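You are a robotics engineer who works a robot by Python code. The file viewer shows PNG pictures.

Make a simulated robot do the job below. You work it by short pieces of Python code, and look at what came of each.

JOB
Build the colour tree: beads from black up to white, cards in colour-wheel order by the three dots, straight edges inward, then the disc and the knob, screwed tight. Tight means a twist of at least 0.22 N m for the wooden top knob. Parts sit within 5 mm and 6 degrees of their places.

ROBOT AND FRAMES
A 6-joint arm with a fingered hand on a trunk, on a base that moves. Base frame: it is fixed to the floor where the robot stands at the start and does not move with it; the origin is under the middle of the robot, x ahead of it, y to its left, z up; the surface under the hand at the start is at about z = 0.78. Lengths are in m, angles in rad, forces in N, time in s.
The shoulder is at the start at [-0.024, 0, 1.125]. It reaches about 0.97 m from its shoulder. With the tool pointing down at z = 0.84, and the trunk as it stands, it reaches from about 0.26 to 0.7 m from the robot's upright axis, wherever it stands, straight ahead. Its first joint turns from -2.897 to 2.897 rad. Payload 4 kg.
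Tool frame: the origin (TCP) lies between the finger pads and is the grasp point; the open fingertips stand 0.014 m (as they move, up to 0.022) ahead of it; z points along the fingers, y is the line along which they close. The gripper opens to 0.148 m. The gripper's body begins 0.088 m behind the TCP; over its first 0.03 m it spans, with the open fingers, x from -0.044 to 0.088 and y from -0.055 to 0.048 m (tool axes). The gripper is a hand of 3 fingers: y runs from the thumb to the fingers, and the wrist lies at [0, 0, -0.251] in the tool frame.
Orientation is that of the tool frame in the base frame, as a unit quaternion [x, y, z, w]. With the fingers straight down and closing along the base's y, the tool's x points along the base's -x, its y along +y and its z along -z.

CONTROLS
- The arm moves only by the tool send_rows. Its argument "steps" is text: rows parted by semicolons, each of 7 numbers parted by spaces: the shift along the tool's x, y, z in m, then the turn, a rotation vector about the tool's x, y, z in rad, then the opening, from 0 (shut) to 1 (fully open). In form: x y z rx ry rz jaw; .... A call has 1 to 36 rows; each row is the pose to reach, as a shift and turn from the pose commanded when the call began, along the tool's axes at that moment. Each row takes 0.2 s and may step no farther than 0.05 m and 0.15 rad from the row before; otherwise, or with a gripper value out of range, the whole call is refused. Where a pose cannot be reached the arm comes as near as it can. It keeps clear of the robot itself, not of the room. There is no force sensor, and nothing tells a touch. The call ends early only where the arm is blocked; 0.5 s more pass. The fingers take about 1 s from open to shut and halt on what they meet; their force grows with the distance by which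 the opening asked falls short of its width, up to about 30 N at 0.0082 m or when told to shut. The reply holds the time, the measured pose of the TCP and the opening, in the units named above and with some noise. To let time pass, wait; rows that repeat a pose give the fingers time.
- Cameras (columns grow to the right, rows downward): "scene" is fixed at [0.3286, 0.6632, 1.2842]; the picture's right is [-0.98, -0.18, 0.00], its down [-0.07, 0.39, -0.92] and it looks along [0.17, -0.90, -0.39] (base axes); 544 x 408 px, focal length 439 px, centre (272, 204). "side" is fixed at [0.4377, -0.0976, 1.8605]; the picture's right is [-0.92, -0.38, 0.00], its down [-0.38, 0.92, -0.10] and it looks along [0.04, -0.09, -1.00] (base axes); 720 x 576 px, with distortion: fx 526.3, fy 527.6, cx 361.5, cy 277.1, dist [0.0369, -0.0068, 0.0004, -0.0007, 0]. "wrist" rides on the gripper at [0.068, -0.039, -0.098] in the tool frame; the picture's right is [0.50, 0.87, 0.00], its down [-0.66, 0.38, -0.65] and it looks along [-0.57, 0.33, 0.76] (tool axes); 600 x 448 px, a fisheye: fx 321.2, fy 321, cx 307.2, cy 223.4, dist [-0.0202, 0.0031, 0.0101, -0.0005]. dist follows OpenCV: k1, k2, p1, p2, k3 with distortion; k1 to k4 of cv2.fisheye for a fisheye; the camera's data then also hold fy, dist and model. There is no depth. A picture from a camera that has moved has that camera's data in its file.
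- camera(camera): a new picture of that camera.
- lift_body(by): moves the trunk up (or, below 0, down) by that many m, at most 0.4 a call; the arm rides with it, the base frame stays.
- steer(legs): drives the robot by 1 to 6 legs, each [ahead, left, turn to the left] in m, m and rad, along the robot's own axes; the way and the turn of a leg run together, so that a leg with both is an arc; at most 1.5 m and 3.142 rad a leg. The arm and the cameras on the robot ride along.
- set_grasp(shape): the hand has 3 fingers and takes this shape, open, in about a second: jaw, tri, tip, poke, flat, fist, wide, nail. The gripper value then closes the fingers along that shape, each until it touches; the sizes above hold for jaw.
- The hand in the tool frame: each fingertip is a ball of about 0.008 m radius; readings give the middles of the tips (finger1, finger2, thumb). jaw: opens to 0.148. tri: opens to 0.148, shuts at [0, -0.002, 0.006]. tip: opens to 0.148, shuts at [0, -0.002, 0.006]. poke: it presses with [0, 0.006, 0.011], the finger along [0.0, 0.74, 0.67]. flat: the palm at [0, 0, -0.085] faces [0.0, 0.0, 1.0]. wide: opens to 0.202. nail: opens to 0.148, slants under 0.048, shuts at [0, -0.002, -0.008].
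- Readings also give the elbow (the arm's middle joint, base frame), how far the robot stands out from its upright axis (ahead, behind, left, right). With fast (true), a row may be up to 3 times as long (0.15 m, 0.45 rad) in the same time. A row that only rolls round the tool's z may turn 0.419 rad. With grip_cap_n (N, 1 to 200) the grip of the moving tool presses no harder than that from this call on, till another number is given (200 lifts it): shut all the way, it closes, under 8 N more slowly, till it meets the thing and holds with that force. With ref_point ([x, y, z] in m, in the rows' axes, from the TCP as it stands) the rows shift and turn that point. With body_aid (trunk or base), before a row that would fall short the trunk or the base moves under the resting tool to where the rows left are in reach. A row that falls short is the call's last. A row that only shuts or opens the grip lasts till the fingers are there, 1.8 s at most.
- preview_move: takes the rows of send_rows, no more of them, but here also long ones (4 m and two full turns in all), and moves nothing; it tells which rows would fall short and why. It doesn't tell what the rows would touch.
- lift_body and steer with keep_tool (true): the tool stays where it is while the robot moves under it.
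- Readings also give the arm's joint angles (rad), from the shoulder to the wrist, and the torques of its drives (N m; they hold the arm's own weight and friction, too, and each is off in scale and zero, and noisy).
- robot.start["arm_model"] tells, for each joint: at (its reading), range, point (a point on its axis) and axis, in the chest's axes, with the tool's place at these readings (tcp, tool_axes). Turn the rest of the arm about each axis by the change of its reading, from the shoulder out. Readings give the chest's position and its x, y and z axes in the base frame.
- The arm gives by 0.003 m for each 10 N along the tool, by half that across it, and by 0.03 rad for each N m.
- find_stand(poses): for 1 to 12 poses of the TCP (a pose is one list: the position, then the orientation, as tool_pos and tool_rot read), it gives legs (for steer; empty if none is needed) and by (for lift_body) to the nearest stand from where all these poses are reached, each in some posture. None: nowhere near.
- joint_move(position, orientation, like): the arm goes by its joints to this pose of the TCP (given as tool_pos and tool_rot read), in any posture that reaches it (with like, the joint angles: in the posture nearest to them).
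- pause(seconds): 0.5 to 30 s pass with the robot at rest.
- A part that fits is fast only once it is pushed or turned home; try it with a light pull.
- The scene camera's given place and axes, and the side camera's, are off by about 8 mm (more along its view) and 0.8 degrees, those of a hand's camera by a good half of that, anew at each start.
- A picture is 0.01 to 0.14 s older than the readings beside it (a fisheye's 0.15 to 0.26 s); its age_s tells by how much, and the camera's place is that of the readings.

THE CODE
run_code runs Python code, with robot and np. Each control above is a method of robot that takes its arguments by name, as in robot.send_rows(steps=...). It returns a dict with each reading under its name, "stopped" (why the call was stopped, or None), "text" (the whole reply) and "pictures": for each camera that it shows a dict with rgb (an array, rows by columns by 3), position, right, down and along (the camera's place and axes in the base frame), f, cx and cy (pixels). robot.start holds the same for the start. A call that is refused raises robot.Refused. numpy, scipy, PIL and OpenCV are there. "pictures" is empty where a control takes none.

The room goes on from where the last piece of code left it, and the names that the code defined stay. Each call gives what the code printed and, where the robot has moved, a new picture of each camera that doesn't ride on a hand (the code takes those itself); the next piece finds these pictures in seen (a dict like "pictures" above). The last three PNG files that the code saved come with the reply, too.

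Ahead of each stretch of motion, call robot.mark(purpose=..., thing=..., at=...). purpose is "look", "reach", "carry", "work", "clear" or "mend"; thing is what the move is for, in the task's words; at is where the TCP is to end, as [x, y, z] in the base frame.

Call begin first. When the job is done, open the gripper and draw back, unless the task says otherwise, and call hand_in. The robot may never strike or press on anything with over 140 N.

Request:
begin()

```text
The code runs in /workdir/runs/start0.
time: 0.0
tool_pos: [0.2341, -0.3747, 1.0423]
tool_rot: [0.001, 1.0, 0.0, 0.0]
grip_width: 0.148
shape: jaw
fingertips: [[0.0713, 0.0403, 0.0064], [-0.071, 0.0411, 0.0064], [-0.0001, -0.0822, 0.006]]
joint angles: [1.014, 0.248, 0.0, 1.89, 0.14, 0.939, -2.663]
joint torques: [2.4, -14.43, -0.66, -7.14, 0.08, 0.06, 0.04]
elbow: [0.0905, -0.1099, 1.4651]
trunk travel left (down, up): [-0.275, 0.042]
robot x, y, heading: [0.0019, -0.0004, -0.003]
stands out: [0.315, 0.278, 0.355, 0.465]
chest position: [-0.0547, -0.0001, 1.1291]
chest axes: [[0.9912, 0.0, -0.1322], [0.0, 1.0, 0.0], [0.1322, 0.0, 0.9912]]
at 0 s; pictures: scene, side
```

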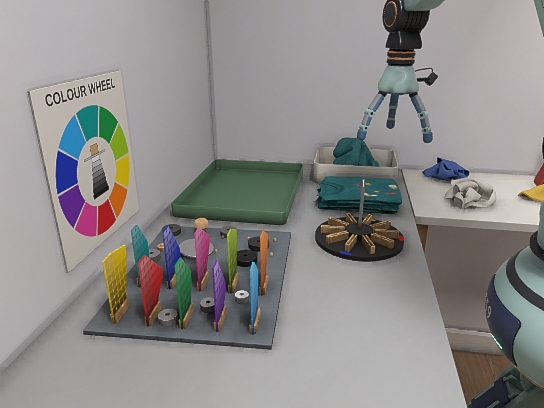

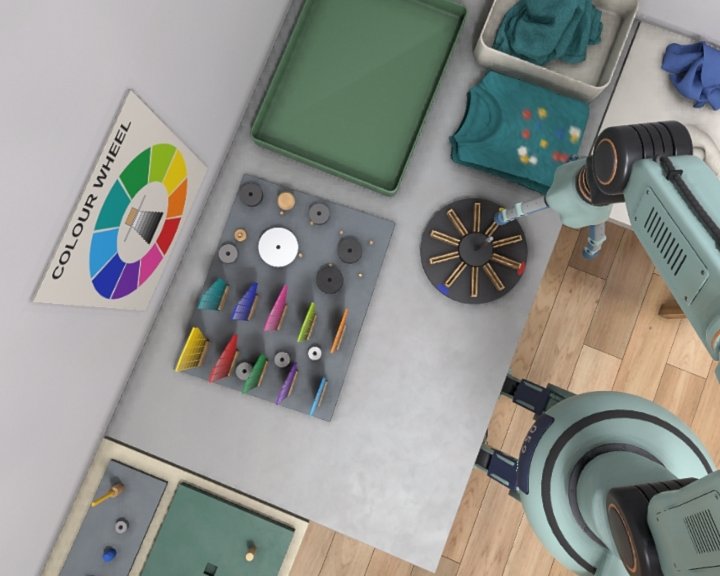

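```python
import os, json, cv2
from PIL import Image
print(os.getcwd())
print({k:v for k,v in robot.start.items() if k not in ('pictures',)})
for k,p in robot.start['pictures'].items():
    print(k,{a:b for a,b in p.items() if a!='rgb'})
    Image.fromarray(p['rgb']).save(f'{k}0.png')
def crop(rgb,x0,y0,x1,y1,s,name):
    im=Image.fromarray(rgb).crop((x0,y0,x1,y1)); im=im.resize((int((x1-x0)*s),int((y1-y0)*s)),Image.LANCZOS); im.save(name)
P=robot.start['pictures']
crop(P['side']['rgb'],160,160,410,430,4,'a.png')
crop(P['side']['rgb'],400,180,550,320,7,'b.png')
crop(P['scene']['rgb'],70,190,310,360,5,'c.png')
```

```text
/workdir/runs/start0
{'stopped': None, 'text': 'time: 0.0\ntool_pos: [0.2341, -0.3747, 1.0423]\ntool_rot: [0.001, 1.0, 0.0, 0.0]\ngrip_width: 0.148\nshape: jaw\nfingertips: [[0.0713, 0.0403, 0.0064], [-0.071, 0.0411, 0.0064], [-0.0001, -0.0822, 0.006]]\njoint angles: [1.014, 0.248, 0.0, 1.89, 0.14, 0.939, -2.663]\njoint torques: [2.4, -14.43, -0.66, -7.14, 0.08, 0.06, 0.04]\nelbow: [0.0905, -0.1099, 1.4651]\ntrunk travel left (down, up): [-0.275, 0.042]\nrobot x, y, heading: [0.0019, -0.0004, -0.003]\nstands out: [0.315, 0.278, 0.355, 0.465]\nchest position: [-0.0547, -0.0001, 1.1291]\nchest axes: [[0.9912, 0.0, -0.1322], [0.0, 1.0, 0.0], [0.1322, 0.0, 0.9912]]', 'time': 0.0, 'tool_pos': [0.2341, -0.3747, 1.0423], 'tool_rot': [0.001, 1.0, 0.0, 0.0], 'grip_width': 0.148, 'shape': 'jaw', 'fingertips': [[0.0713, 0.0403, 0.0064], [-0.071, 0.0411, 0.0064], [-0.0001, -0.0822, 0.006]], 'joint angles': [1.014, 0.248, 0.0, 1.89, 0.14, 0.939, -2.663], 'joint torques': [2.4, -14.43, -0.66, -7.14, 0.08, 0.06, 0.04], 'elbow': [0.0905, -0.1099, 1.4651], 'trunk travel left (down, up)': [-0.275, 0.042], 'robot x, y, heading': [0.0019, -0.0004, -0.003], 'stands out': [0.315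, 0.278, 0.355, 0.465], 'chest position': [-0.0547, -0.0001, 1.1291], 'chest axes': [[0.9912, 0.0, -0.1322], [0.0, 1.0, 0.0], [0.1322, 0.0, 0.9912]], 'arm_model': {'at': [1.01421, 0.24731, 0.0, 1.89019, 0.13998, 0.93829, -2.66407], 'range': [[-2.86234, 2.86234], [-1.46608, 2.05949], [0.0, 0.0], [0.03491, 2.56563], [-2.86234, 2.86234], [-2.00713, 2.00713], [-3.00197, 3.00197]], 'point': [[0.03, 0.0, -0.1675], [0.03, 0.0, 0.0], [0.0445, -0.0234, 0.1089], [0.0979, -0.1091, 0.3537], [0.158, -0.2057, 0.3264], [0.2627, -0.374, 0.2002], [0.272, -0.374, 0.1309]], 'axis': [[0.0, 0.0, -1.0], [0.8491, 0.5283, 0.0], [0.0, 0.0, 0.0], [0.8491, 0.5283, 0.0], [0.4457, -0.7164, -0.5368], [0.8803, 0.4595, 0.1177], [0.1325, -0.0001, -0.9912]], 'slides': [False, False, False, False, False, False, False], 'tcp': [0.2959, -0.3741, -0.0482], 'tool_axes': [[-0.9912, 0.0001, -0.1325], [0.0001, 1.0, -0.0001], [0.1325, -0.0001, -0.9912]]}}
scene {'position': array([0.3286, 0.6632, 1.2842]), 'right': array([-0.9834, -0.1812,  0.    ]), 'down': array([-0.0714,  0.3877, -0.919 ]), 'along': array([ 0.1665, -0.9038, -0.3943]), 'f': 439.4, 'cx': 272.0, 'cy': 204.0, 'age_s': 0.135}
wrist {'position': array([ 0.1649, -0.4137,  1.1402]), 'right': array([-4.994e-01,  8.664e-01, -4.000e-04]), 'down': array([0.6549, 0.3779, 0.6544]), 'along': array([ 0.5671,  0.3265, -0.7562]), 'f': 321.2, 'cx': 307.2, 'cy': 223.4, 'fy': 321.0, 'dist': array([-0.0202,  0.0031,  0.0101, -0.0005]), 'model': 'fisheye', 'age_s': 0.22}
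side {'position': array([ 0.4377, -0.0976,  1.8605]), 'right': array([-0.9241, -0.3823,  0.    ]), 'down': array([-0.3804,  0.9196, -0.0982]), 'along': array([ 0.0375, -0.0907, -0.9952]), 'f': 526.3, 'cx': 361.5, 'cy': 277.1, 'fy': 527.6, 'dist': array([ 0.0369, -0.0068,  0.0004, -0.0007,  0.    ]), 'model': 'radial', 'age_s': 0.108}
at 0 s; pictures: a.png, b.png, c.png
```

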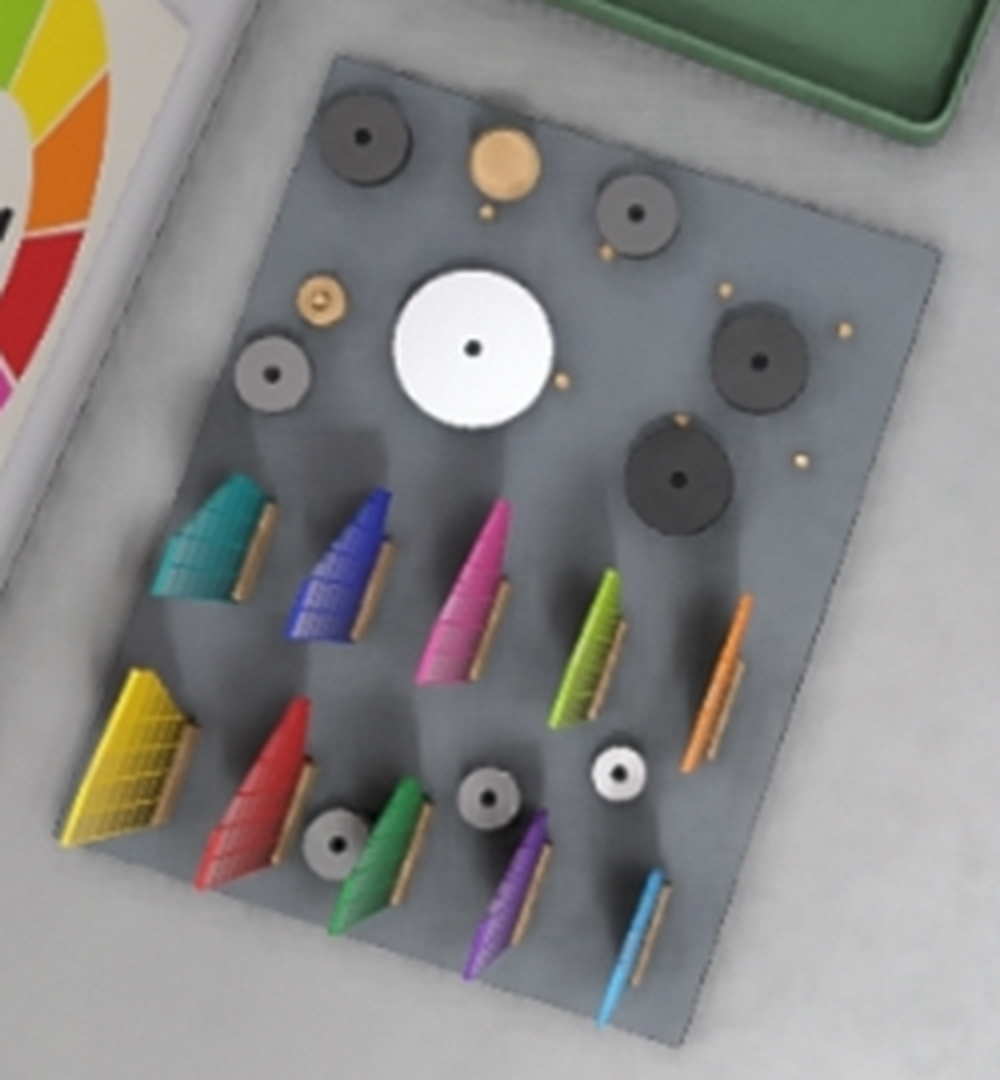

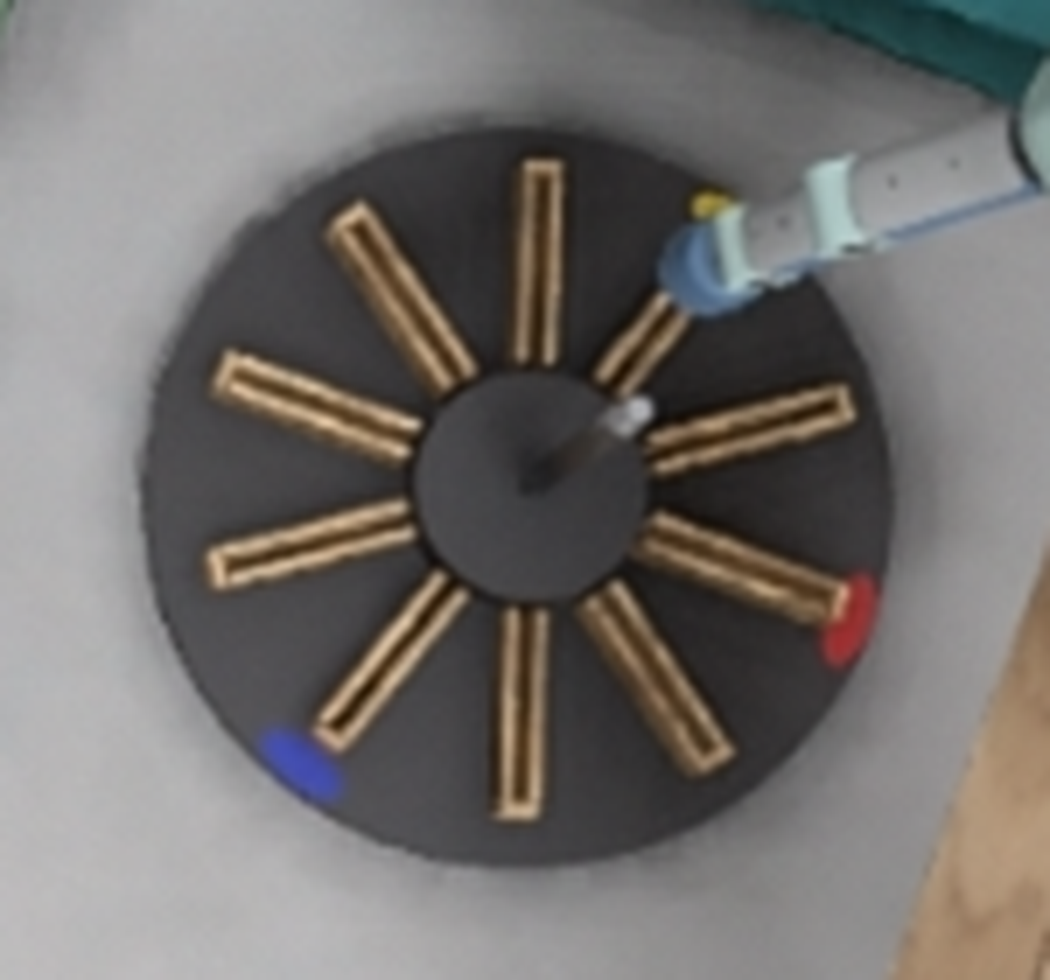

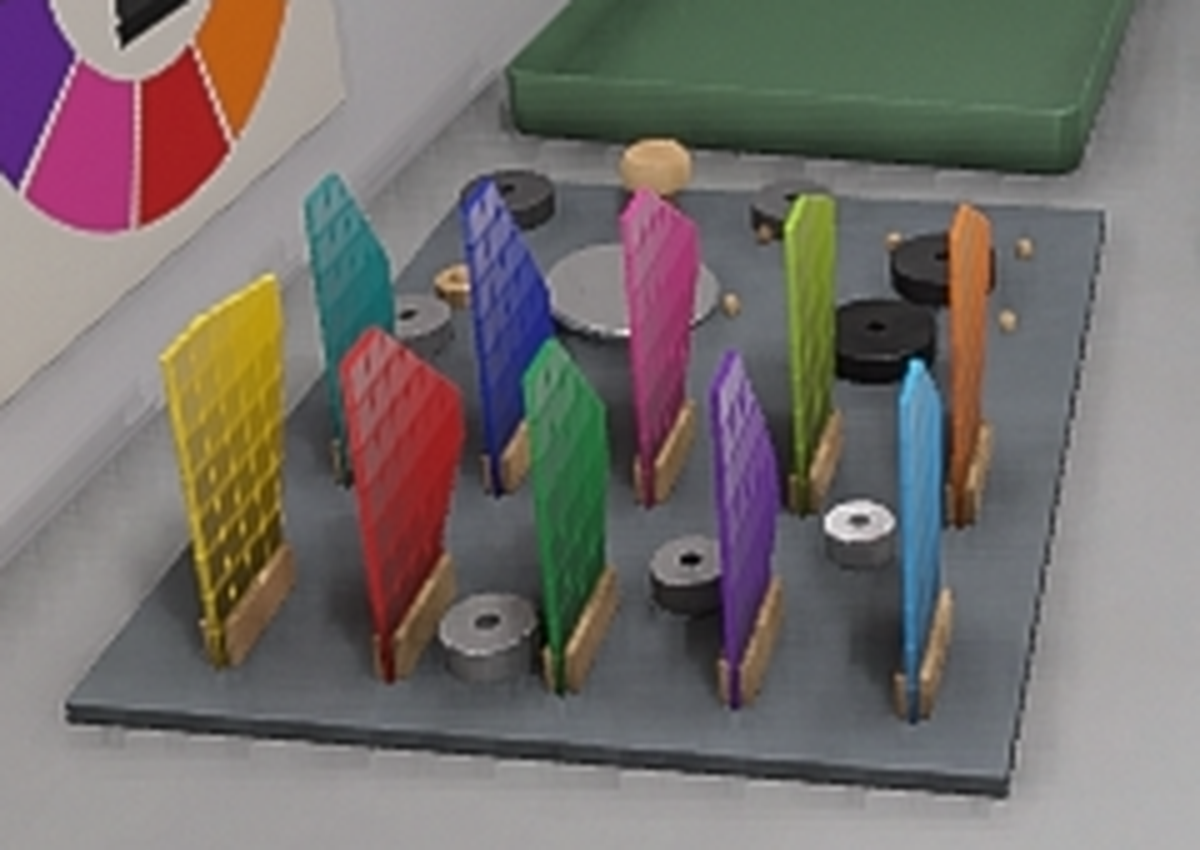

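```python
crop(P['scene']['rgb'],20,60,150,280,5,'a.png')
crop(P['scene']['rgb'],300,165,420,275,8,'b.png')
crop(P['wrist']['rgb'],0,0,600,448,2,'c.png')
```

```text
at 0 s; pictures: a.png, b.png, c.png
```

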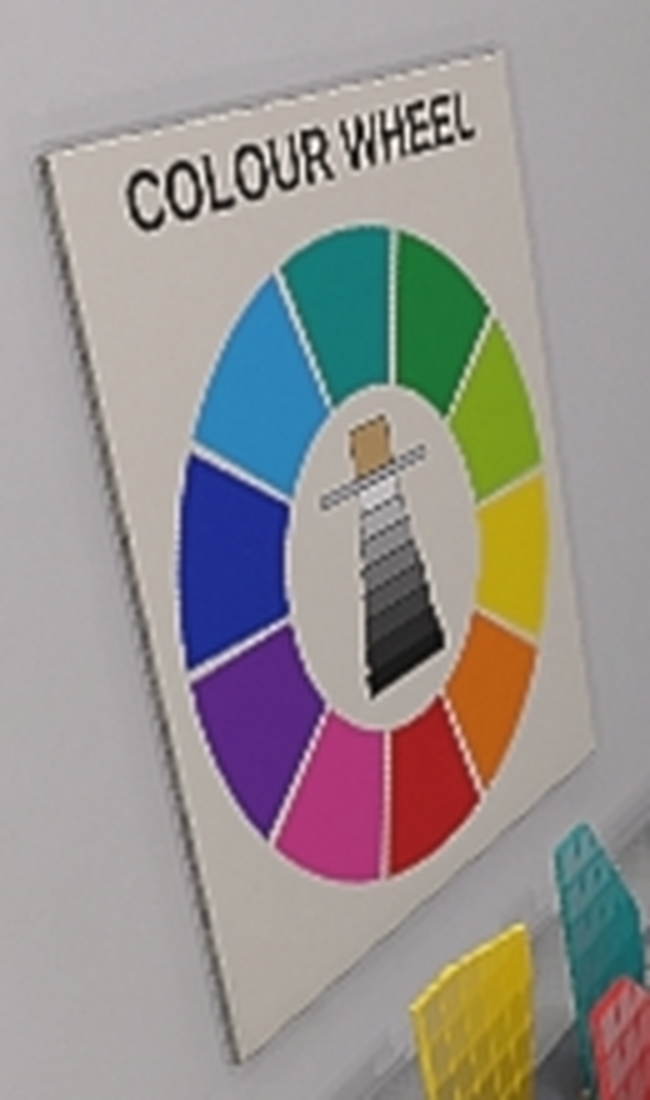

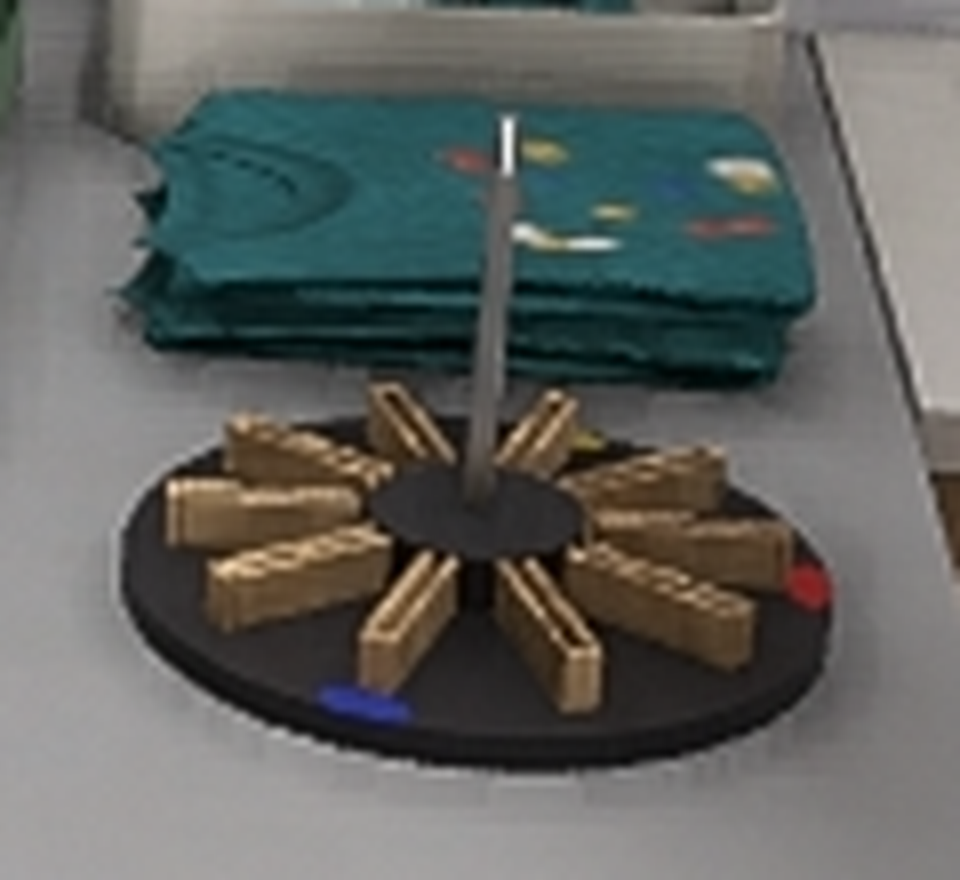

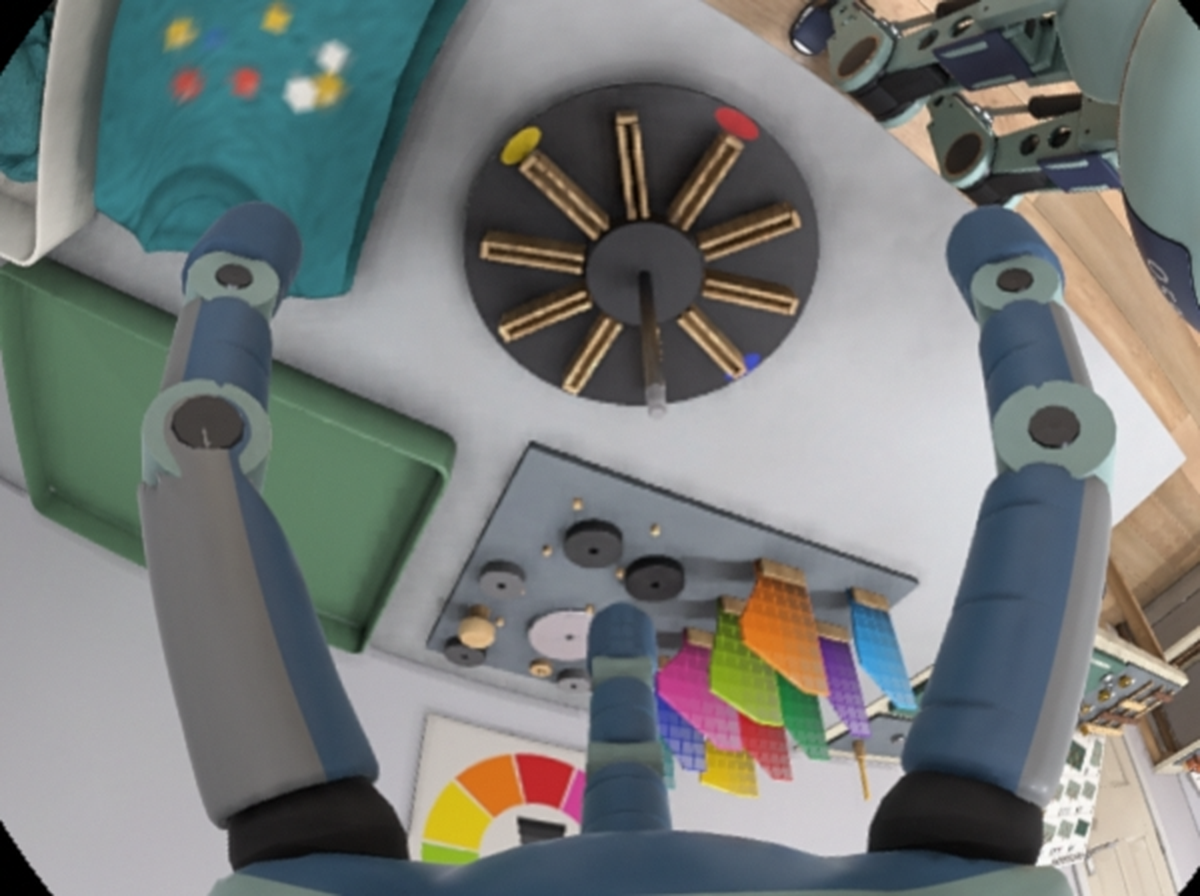

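```python
from scipy.spatial.transform import Rotation as Rot
from scipy.optimize import least_squares
np.set_printoptions(precision=4,suppress=True,linewidth=160)
def camR(c):
    R=np.array([c['right'],c['down'],c['along']],float)
    u,s,vt=np.linalg.svd(R); return u@vt   # rows: cam axes
def proj(c,X):
    X=np.atleast_2d(np.asarray(X,float)); q=(X-c['position'])@camR(c).T
    a=q[:,0]/q[:,2]; b=q[:,1]/q[:,2]; m=c.get('model')
    fy=c.get('fy',c['f'])
    if m=='fisheye':
        r=np.hypot(q[:,0],q[:,1]); th=np.arctan2(r,q[:,2]); k=c['dist']
        td=th*(1+k[0]*th**2+k[1]*th**4+k[2]*th**6+k[3]*th**8)
        a=q[:,0]/np.maximum(r,1e-12)*td; b=q[:,1]/np.maximum(r,1e-12)*td
    elif m=='radial':
        k1,k2,p1,p2,k3=c['dist']; r2=a*a+b*b; g=1+k1*r2+k2*r2**2+k3*r2**3
        a,b=a*g+2*p1*a*b+p2*(r2+2*a*a), b*g+p1*(r2+2*b*b)+2*p2*a*b
    return np.stack([c['f']*a+c['cx'],fy*b+c['cy']],1)
def ray(c,uv):
    uv=np.atleast_2d(np.asarray(uv,float)); fy=c.get('fy',c['f'])
    a=(uv[:,0]-c['cx'])/c['f']; b=(uv[:,1]-c['cy'])/fy; m=c.get('model')
    if m=='fisheye':
        td=np.hypot(a,b); th=td.copy(); k=c['dist']
        for _ in range(20): th=td/(1+k[0]*th**2+k[1]*th**4+k[2]*th**6+k[3]*th**8)
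        s=np.sin(th)/np.maximum(td,1e-12); d=np.stack([a*s,b*s,np.cos(th)],1)
    else:
        if m=='radial':
            k1,k2,p1,p2,k3=c['dist']; x,y=a.copy(),b.copy()
            for _ in range(20):
                r2=x*x+y*y; g=1+k1*r2+k2*r2**2+k3*r2**3
                x=(a-2*p1*x*y-p2*(r2+2*x*x))/g; y=(b-p1*(r2+2*y*y)-2*p2*x*y)/g
            a,b=x,y
        d=np.stack([a,b,np.ones_like(a)],1); d/=np.linalg.norm(d,axis=1)[:,None]
    return d@camR(c)
def onz(c,uv,z):
    d=ray(c,uv); t=(z-c['position'][2])/d[:,2]; return c['position']+d*t[:,None]
def tri(obs):
    A=np.zeros((3,3)); b=np.zeros(3)
    for c,uv in obs:
        d=ray(c,uv)[0]; M=np.eye(3)-np.outer(d,d); A+=M; b+=M@c['position']
    X=np.linalg.solve(A,b); return X,[ (proj(c,X)[0]-uv).round(2) for c,uv in obs]
def avg(cam,n=8):
    rs=[robot.camera(camera=cam) for _ in range(n)]
    ps=[r['pictures'][cam] for r in rs]
    c=dict(ps[-1]); c['rgbf']=np.mean([p['rgb'].astype(float) for p in ps],0); c['rgb']=c['rgbf'].round().astype(np.uint8)
    for k in ('position','right','down','along'): c[k]=np.mean([p[k] for p in ps],0)
    c['tp']=np.mean([r['tool_pos'] for r in rs],0); c['tR']=Rot.from_quat([r['tool_rot'] for r in rs]).mean().as_matrix()
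    c['tips']=np.mean([r['fingertips'] for r in rs],0); c['rs']=[{k:v for k,v in r.items() if k!='pictures'} for r in rs]
    return c
S0=avg('side'); C0=avg('scene'); W0=avg('wrist')
for r in W0['rs']: print(r['time'],r['tool_pos'],r['tool_rot'],r['joint torques'])
print(W0['rs'][-1]['text'])
crop(S0['rgb'],160,160,410,430,4,'a.png')
crop(W0['rgb'],200,210,470,410,5,'b.png')
crop(W0['rgb'],220,30,420,220,6,'c.png')
```

```text
Traceback (most recent call last):
  File "code3", line 51, in <module>
    S0=avg('side'); C0=avg('scene'); W0=avg('wrist')
  File "code3", line 48, in avg
    c['tp']=np.mean([r['tool_pos'] for r in rs],0); c['tR']=Rot.from_quat([r['tool_rot'] for r in rs]).mean().as_matrix()
                     ~^^^^^^^^^^^^
KeyError: 'tool_pos'
at 0 s; pictures: none, as the robot has not moved
```

```python
r=robot.camera(camera='wrist'); print({k:v for k,v in r.items() if k!='pictures'}); print({k:v for k,v in r['pictures']['wrist'].items() if k!='rgb'})
r=robot.camera(camera='wrist'); print({k:v for k,v in r['pictures']['wrist'].items() if k!='rgb'})
print([a for a in dir(robot) if not a.startswith('_')])
```

```text
{'stopped': None, 'text': 'taken', 'taken': ''}
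{'position': array([ 0.1649, -0.4137,  1.1402]), 'right': array([-0.4994,  0.8664, -0.0004]), 'down': array([0.6549, 0.3779, 0.6544]), 'along': array([ 0.5671,  0.3265, -0.7562]), 'f': 321.2, 'cx': 307.2, 'cy': 223.4, 'fy': 321.0, 'dist': array([-0.0202,  0.0031,  0.0101, -0.0005]), 'model': 'fisheye', 'age_s': 0.22}
{'position': array([ 0.1649, -0.4137,  1.1402]), 'right': array([-0.4994,  0.8664, -0.0004]), 'down': array([0.6549, 0.3779, 0.6544]), 'along': array([ 0.5671,  0.3265, -0.7562]), 'f': 321.2, 'cx': 307.2, 'cy': 223.4, 'fy': 321.0, 'dist': array([-0.0202,  0.0031,  0.0101, -0.0005]), 'model': 'fisheye', 'age_s': 0.22}
['Refused', 'start']
at 0 s; pictures: none, as the robot has not moved
```

```python
def avg(cam,n=6):
    ps=[robot.camera(camera=cam)['pictures'][cam] for _ in range(n)]
    c=dict(ps[-1]); c['rgbf']=np.mean([p['rgb'].astype(float) for p in ps],0); c['rgb']=c['rgbf'].round().astype(np.uint8)
    c['noise']=np.std([p['rgb'].astype(float) for p in ps],0).mean()
    for k in ('position','right','down','along'): c[k]=np.mean([p[k] for p in ps],0)
    return c
S0=avg('side'); C0=avg('scene'); W0=avg('wrist')
print(S0['noise'],C0['noise'],W0['noise'])
crop(S0['rgb'],160,160,410,430,4,'a.png')
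crop(W0['rgb'],200,210,470,410,5,'b.png')
crop(W0['rgb'],220,30,420,220,6,'c.png')
```

```text
0.6631206598384441 0.6636118694555782 5.7203810735470615
at 0 s; pictures: a.png, b.png, c.png
```

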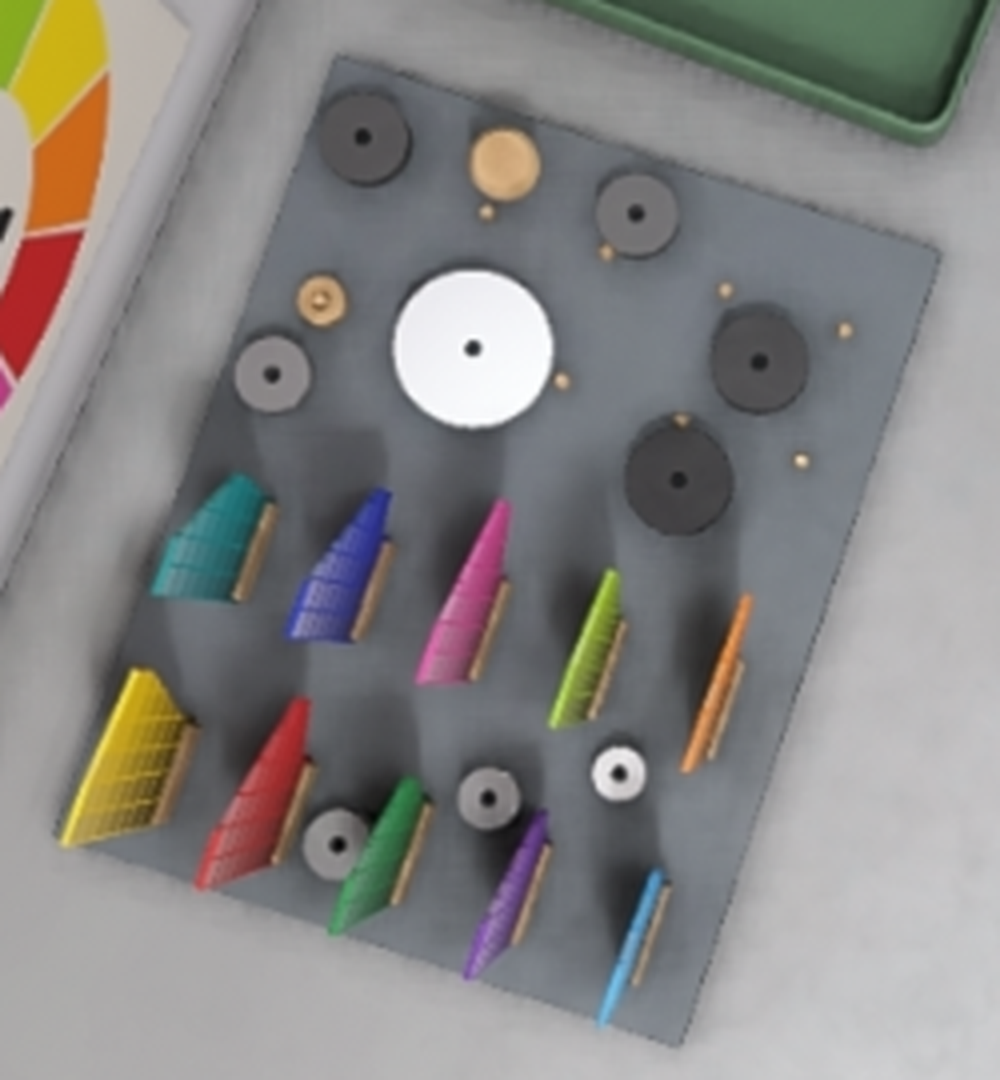

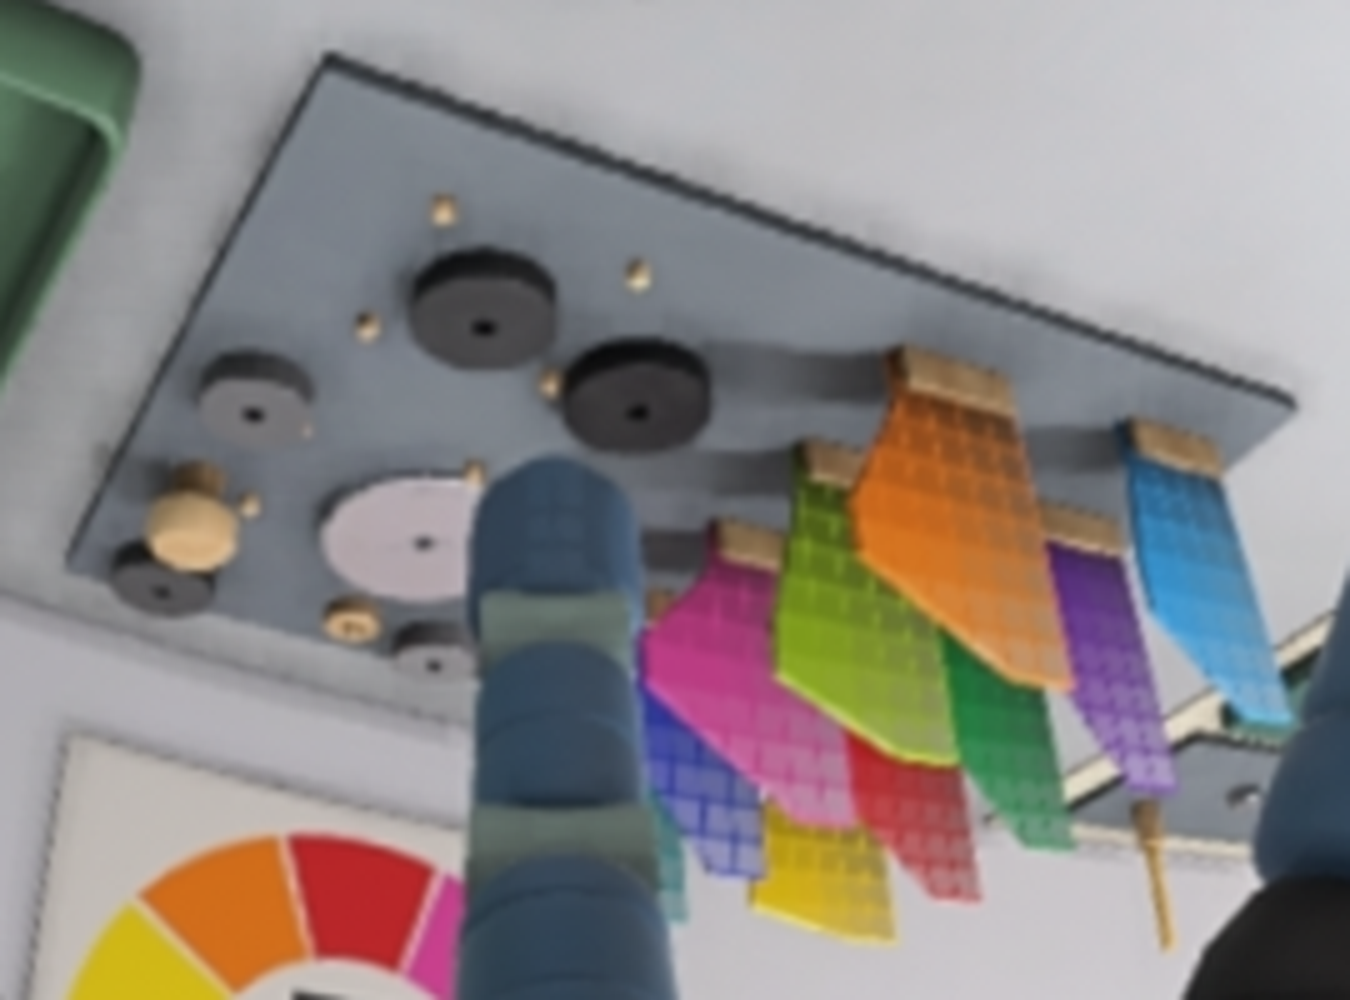

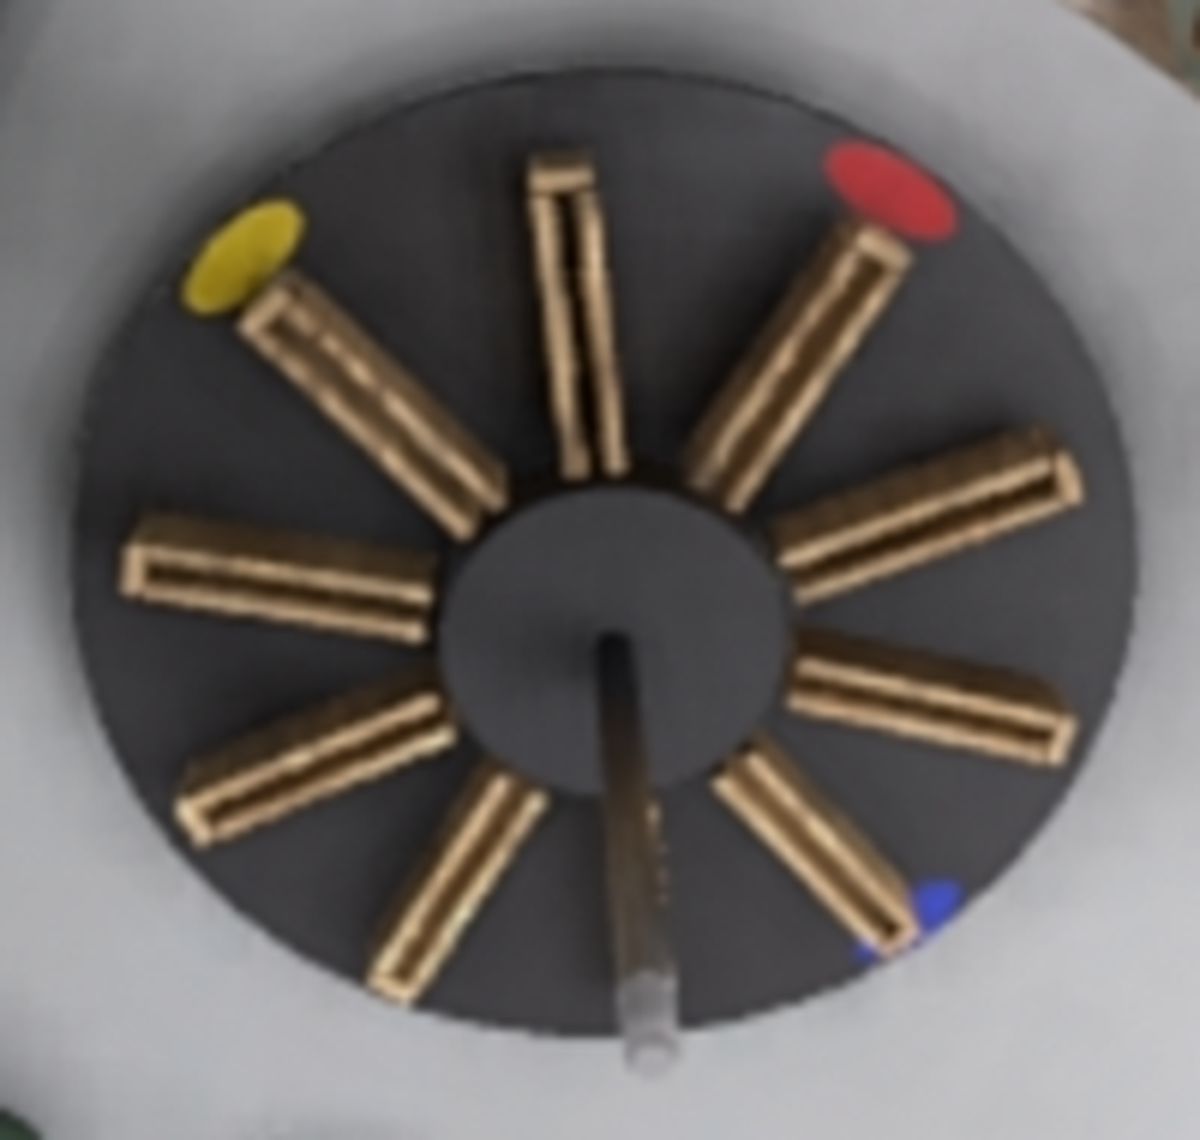

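```python
def cv_(x0,y0,s,d): return {k:np.array([x0+v[0]/s-.5,y0+v[1]/s-.5]) for k,v in d.items()}
oS={**cv_(160,160,4,dict(A=(336,55),B=(940,252),C=(682,1046),b3=(362,136),b4=(636,213),b2=(759,361),b1=(679,480),b5=(272,374),b6=(338,845),b7=(488,797),b8=(619,773),disc=(473,347),p1=(845,330),p2=(801,461),p3=(726,290),p4=(562,381),knob=(505,163))),
    **cv_(400,180,7,dict(rt=(638,410),rb=(531,487),blue=(301,765),s0=(221,568),s9=(227,371),s8=(350,215),s7=(543,168),s5=(843,403),s3=(712,757),s2=(518,810),s1=(332,737)))}
oC={**cv_(70,190,5,dict(B=(1104,211),C=(1008,778),b1=(877,326),b2=(941,257),b3=(507,187),b5=(408,314),b6=(487,621),b7=(690,559),b8=(859,520),p1=(1024,245),p2=(1008,318),p3=(894,240),p4=(731,302),knob=(657,152))),
    **cv_(300,165,8,dict(rt=(509,117),rb=(479,503),blue=(365,704),s2=(581,648),s1=(377,634),s7=(385,387),s6=(561,395)))}
oW={**cv_(200,210,5,dict(B=(331,68),C=(1296,407),A=(70,568),b2=(484,327),b1=(637,412),b4=(253,414),b3=(161,592),b5=(433,665),disc=(424,543),p1=(443,210),p2=(638,275),p3=(367,326),knob=(192,540))),
    **cv_(220,30,6,dict(rt=(651,1052),rb=(613,645),s5=(561,180),s4=(886,245),s3=(1068,478),s2=(1063,740),s1=(900,940),s0=(393,990),s9=(193,822),s8=(132,570),s7=(260,310)))}
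for k in oS:
    o=[(c,d[k]) for c,d in ((S0,oS),(C0,oC),(W0,oW)) if k in d]
    if len(o)>1: print(k,*tri(o))
```

```text
A [ 0.7865 -0.2979  0.7863] [array([0.02, 2.17]), array([-1.96,  0.18])]
B [ 0.4601 -0.3193  0.7863] [array([-2.05,  2.8 ]), array([ 1.05, -1.01]), array([-3.36, -1.46])]
C [0.4317 0.0953 0.7842] [array([-2.71, -0.5 ]), array([ 1.82, -1.01]), array([ 0.85, -1.18])]
b3 [ 0.7549 -0.2619  0.7996] [array([-0.79,  1.69]), array([ 0.42, -0.42]), array([-1.36, -0.42])]
b4 [ 0.607  -0.2786  0.8054] [array([0.15, 1.69]), array([-1.92,  0.23])]
b2 [ 0.5244 -0.2309  0.8002] [array([-2.1 ,  1.98]), array([ 1.28, -1.06]), array([-1.95, -1.37])]
b1 [ 0.5385 -0.161   0.8004] [array([-1.83,  1.26]), array([ 1.25, -0.88]), array([-1.11, -1.06])]
b5 [ 0.7486 -0.1334  0.7991] [array([-0.82,  0.92]), array([ 0.57, -0.4 ]), array([-0.63, -0.4 ])]
b6 [0.6248 0.068  0.7982] [array([-1.43, -0.09]), array([1.6 , 0.15])]
b7 [0.5659 0.0182 0.7971] [array([-1.55, -0.19]), array([1.67, 0.12])]
b8 [ 0.5103 -0.0176  0.797 ] [array([-1.59, -0.29]), array([1.69, 0.08])]
disc [ 0.6575 -0.185   0.8005] [array([0.23, 1.31]), array([-1.35,  0.2 ])]
p1 [ 0.4905 -0.2641  0.792 ] [array([-2.04,  1.75]), array([ 1.33, -0.81]), array([-2.04, -1.08])]
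p2 [ 0.4857 -0.1942  0.7914] [array([-1.9 ,  1.31]), array([ 1.27, -0.89]), array([-1.32, -1.14])]
p3 [ 0.5545 -0.2598  0.791 ] [array([-1.82,  1.92]), array([ 1.07, -0.85]), array([-1.9 , -1.11])]
p4 [ 0.6152 -0.1891  0.7868] [array([-1.23, -0.19]), array([1.1 , 0.09])]
knob [ 0.678  -0.2737  0.8189] [array([-1.1 ,  1.64]), array([0.92, 0.01]), array([-1.8 ,  0.08])]
rt [ 0.291  -0.3269  0.937 ] [array([-3.18,  2.62]), array([ 1.61, -1.73]), array([-5.23, -3.72])]
rb [ 0.2908 -0.3266  0.8112] [array([-2.83,  2.26]), array([ 1.13, -1.45]), array([-3.07, -3.  ])]
blue [ 0.3196 -0.2367  0.7842] [array([-1.84, -0.6 ]), array([ 1.72, -0.08])]
s0 [ 0.3728 -0.299   0.8063] [array([ -1.88, -11.79]), array([18.84, -1.68])]
s9 [ 0.3849 -0.3553  0.7672] [array([-0.53, -7.57]), array([11.71, -0.75])]
s8 [ 0.3587 -0.407   0.7355] [array([0.03, 0.42]), array([-0.65,  0.06])]
s7 [ 0.3046 -0.4195  0.7922] [array([3.75, 5.32]), array([7.04, 3.93]), array([-21.33,  20.4 ])]
s5 [ 0.2173 -0.3804  0.8382] [array([0.57, 1.24]), array([-2.78,  0.75])]
s3 [ 0.2155 -0.277   0.83  ] [array([0.05, 0.07]), array([-0.15,  0.06])]
s2 [ 0.2615 -0.2397  0.8108] [array([-3.15,  1.7 ]), array([ 1.61, -1.71]), array([-2.2 , -2.98])]
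s1 [ 0.318  -0.239   0.8099] [array([-3.15,  1.68]), array([ 1.74, -1.62]), array([-2.13, -2.67])]
at 0 s; pictures: none, as the robot has not moved
```

```python
for k in ('s0','s9','s8','s7'): oW.pop(k)
oW.update(cv_(220,30,6,dict(s9=(393,990),s8=(193,822),s7=(132,570),s6=(260,310))))
def adj(c,p):
    R=camR(c); d=dict(c); d['position']=c['position']+R.T@p[:3]
    R2=(R.T@Rot.from_rotvec(p[3:6]).as_matrix()).T; d['right'],d['down'],d['along']=R2; return d
keys=[k for k in {**oS,**oC,**oW} if sum(k in d for d in (oS,oC,oW))>1]
X0=np.array([tri([(c,d[k]) for c,d in ((S0,oS),(C0,oC),(W0,oW)) if k in d])[0] for k in keys])
def res(x):
    X=x[18:].reshape(-1,3); r=[]
    for i,(c,d) in enumerate(((S0,oS),(C0,oC),(W0,oW))):
        cc=adj(c,x[6*i:6*i+6]); idx=[j for j,k in enumerate(keys) if k in d]
        r.append(((proj(cc,X[idx])-np.array([d[keys[j]] for j in idx]))/0.35).ravel())
        s=0.55 if i==2 else 1
        r.append(x[6*i:6*i+3]/(np.array([.004,.004,.007])*s)); r.append(x[6*i+3:6*i+6]/(0.008*s))
    z=lambda k:X[keys.index(k),2]
    r.append(np.array([z('A')-z('B'),z('B')-z('C')])/0.0005)
    zb=np.array([z(k) for k in ('b1','b2','b3','b4','b5','b6','b7','b8')]); r.append((zb-zb.mean())/0.001)
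    zb=np.array([z(k) for k in keys if k[0]=='s']); r.append((zb-zb.mean())/0.0005)
    r.append((X[keys.index('rt'),:2]-X[keys.index('rb'),:2])/0.0005)
    return np.concatenate(r)
sol=least_squares(res,np.r_[np.zeros(18),X0.ravel()],loss='soft_l1')
print(sol.x[:18].reshape(3,6), sol.cost)
PT=dict(zip(keys,sol.x[18:].reshape(-1,3)))
for k in keys: print(k,PT[k])
Sa,Ca,Wa=[adj(c,sol.x[6*i:6*i+6]) for i,c in enumerate((S0,C0,W0))]
pS,pC,pW=sol.x[:18].reshape(3,6)
```

```text
[[-0.0028  0.0017  0.014  -0.0057 -0.0042  0.009 ]
 [-0.0001 -0.0019 -0.0027 -0.0009  0.0013  0.0016]
 [-0.0003 -0.0005 -0.002  -0.0032  0.0036 -0.0005]] 16.79794619797596
A [ 0.7866 -0.2925  0.7867]
B [ 0.4607 -0.3129  0.7867]
C [0.4335 0.1003 0.7866]
b3 [ 0.7534 -0.257   0.8022]
b4 [ 0.6105 -0.2723  0.8022]
b2 [ 0.525  -0.2253  0.8019]
b1 [ 0.5394 -0.1558  0.8021]
b5 [ 0.7478 -0.1292  0.802 ]
b6 [0.6259 0.0718 0.8021]
b7 [0.5669 0.0234 0.8019]
b8 [ 0.5116 -0.0114  0.802 ]
disc [ 0.6606 -0.1788  0.7989]
p1 [ 0.4913 -0.2584  0.7929]
p2 [ 0.4868 -0.1886  0.7926]
p3 [ 0.5548 -0.2543  0.7927]
p4 [ 0.6139 -0.1805  0.7929]
knob [ 0.6772 -0.2685  0.8203]
rt [ 0.2925 -0.3202  0.9359]
rb [ 0.2924 -0.3203  0.81  ]
blue [ 0.3222 -0.2242  0.7911]
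s9 [ 0.3847 -0.3185  0.8098]
s8 [ 0.3679 -0.3733  0.8096]
s7 [ 0.3224 -0.4069  0.8096]
s5 [ 0.2194 -0.3749  0.8097]
s3 [ 0.2179 -0.267   0.8096]
s2 [ 0.2631 -0.2329  0.8097]
s1 [ 0.3196 -0.2324  0.8096]
s6 [ 0.2655 -0.4086  0.8096]
at 0 s; pictures: none, as the robot has not moved
```

```python
def planeview(c,O,ex,ey,xr,yr,res_,name=None,grid=0.01,key='rgb'):
    xs=np.arange(xr[0],xr[1],res_); ys=np.arange(yr[1],yr[0],-res_)
    XX,YY=np.meshgrid(xs,ys); X=np.asarray(O)+XX[...,None]*np.asarray(ex)+YY[...,None]*np.asarray(ey)
    uv=proj(c,X.reshape(-1,3)).reshape(*XX.shape,2).astype(np.float32)
    im=cv2.remap(c[key],uv[...,0],uv[...,1],cv2.INTER_CUBIC)
    if grid:
        im=im.copy(); ov=im.copy()
        for g in np.arange(np.ceil(xr[0]/grid)*grid,xr[1],grid):
            px=int(round((g-xr[0])/res_)); cv2.line(ov,(px,0),(px,im.shape[0]),(0,255,255),1)
            if round(g/grid)%2==0: cv2.putText(im,f'{g*1000:.0f}',(px+2,12),0,0.4,(255,0,0),1);cv2.putText(ov,f'{g*1000:.0f}',(px+2,12),0,0.4,(255,0,0),1)
        for g in np.arange(np.ceil(yr[0]/grid)*grid,yr[1],grid):
            py=int(round((yr[1]-g)/res_)); cv2.line(ov,(0,py),(im.shape[1],py),(0,255,255),1)
            if round(g/grid)%2==0: cv2.putText(im,f'{g*1000:.0f}',(2,py-2),0,0.4,(255,0,0),1);cv2.putText(ov,f'{g*1000:.0f}',(2,py-2),0,0.4,(255,0,0),1)
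        im=cv2.addWeighted(im,0.75,ov,0.25,0)
    if name: Image.fromarray(im).save(name)
    return im
_=planeview(Sa,[0,0,0.802],[1,0,0],[0,1,0],(0.42,0.80),(-0.32,0.14),0.0004,'a.png')
crop(C0['rgb'],140,210,290,275,9,'b.png')
crop(C0['rgb'],90,215,280,340,7,'c.png')
```

```text
at 0 s; pictures: a.png, b.png, c.png
```

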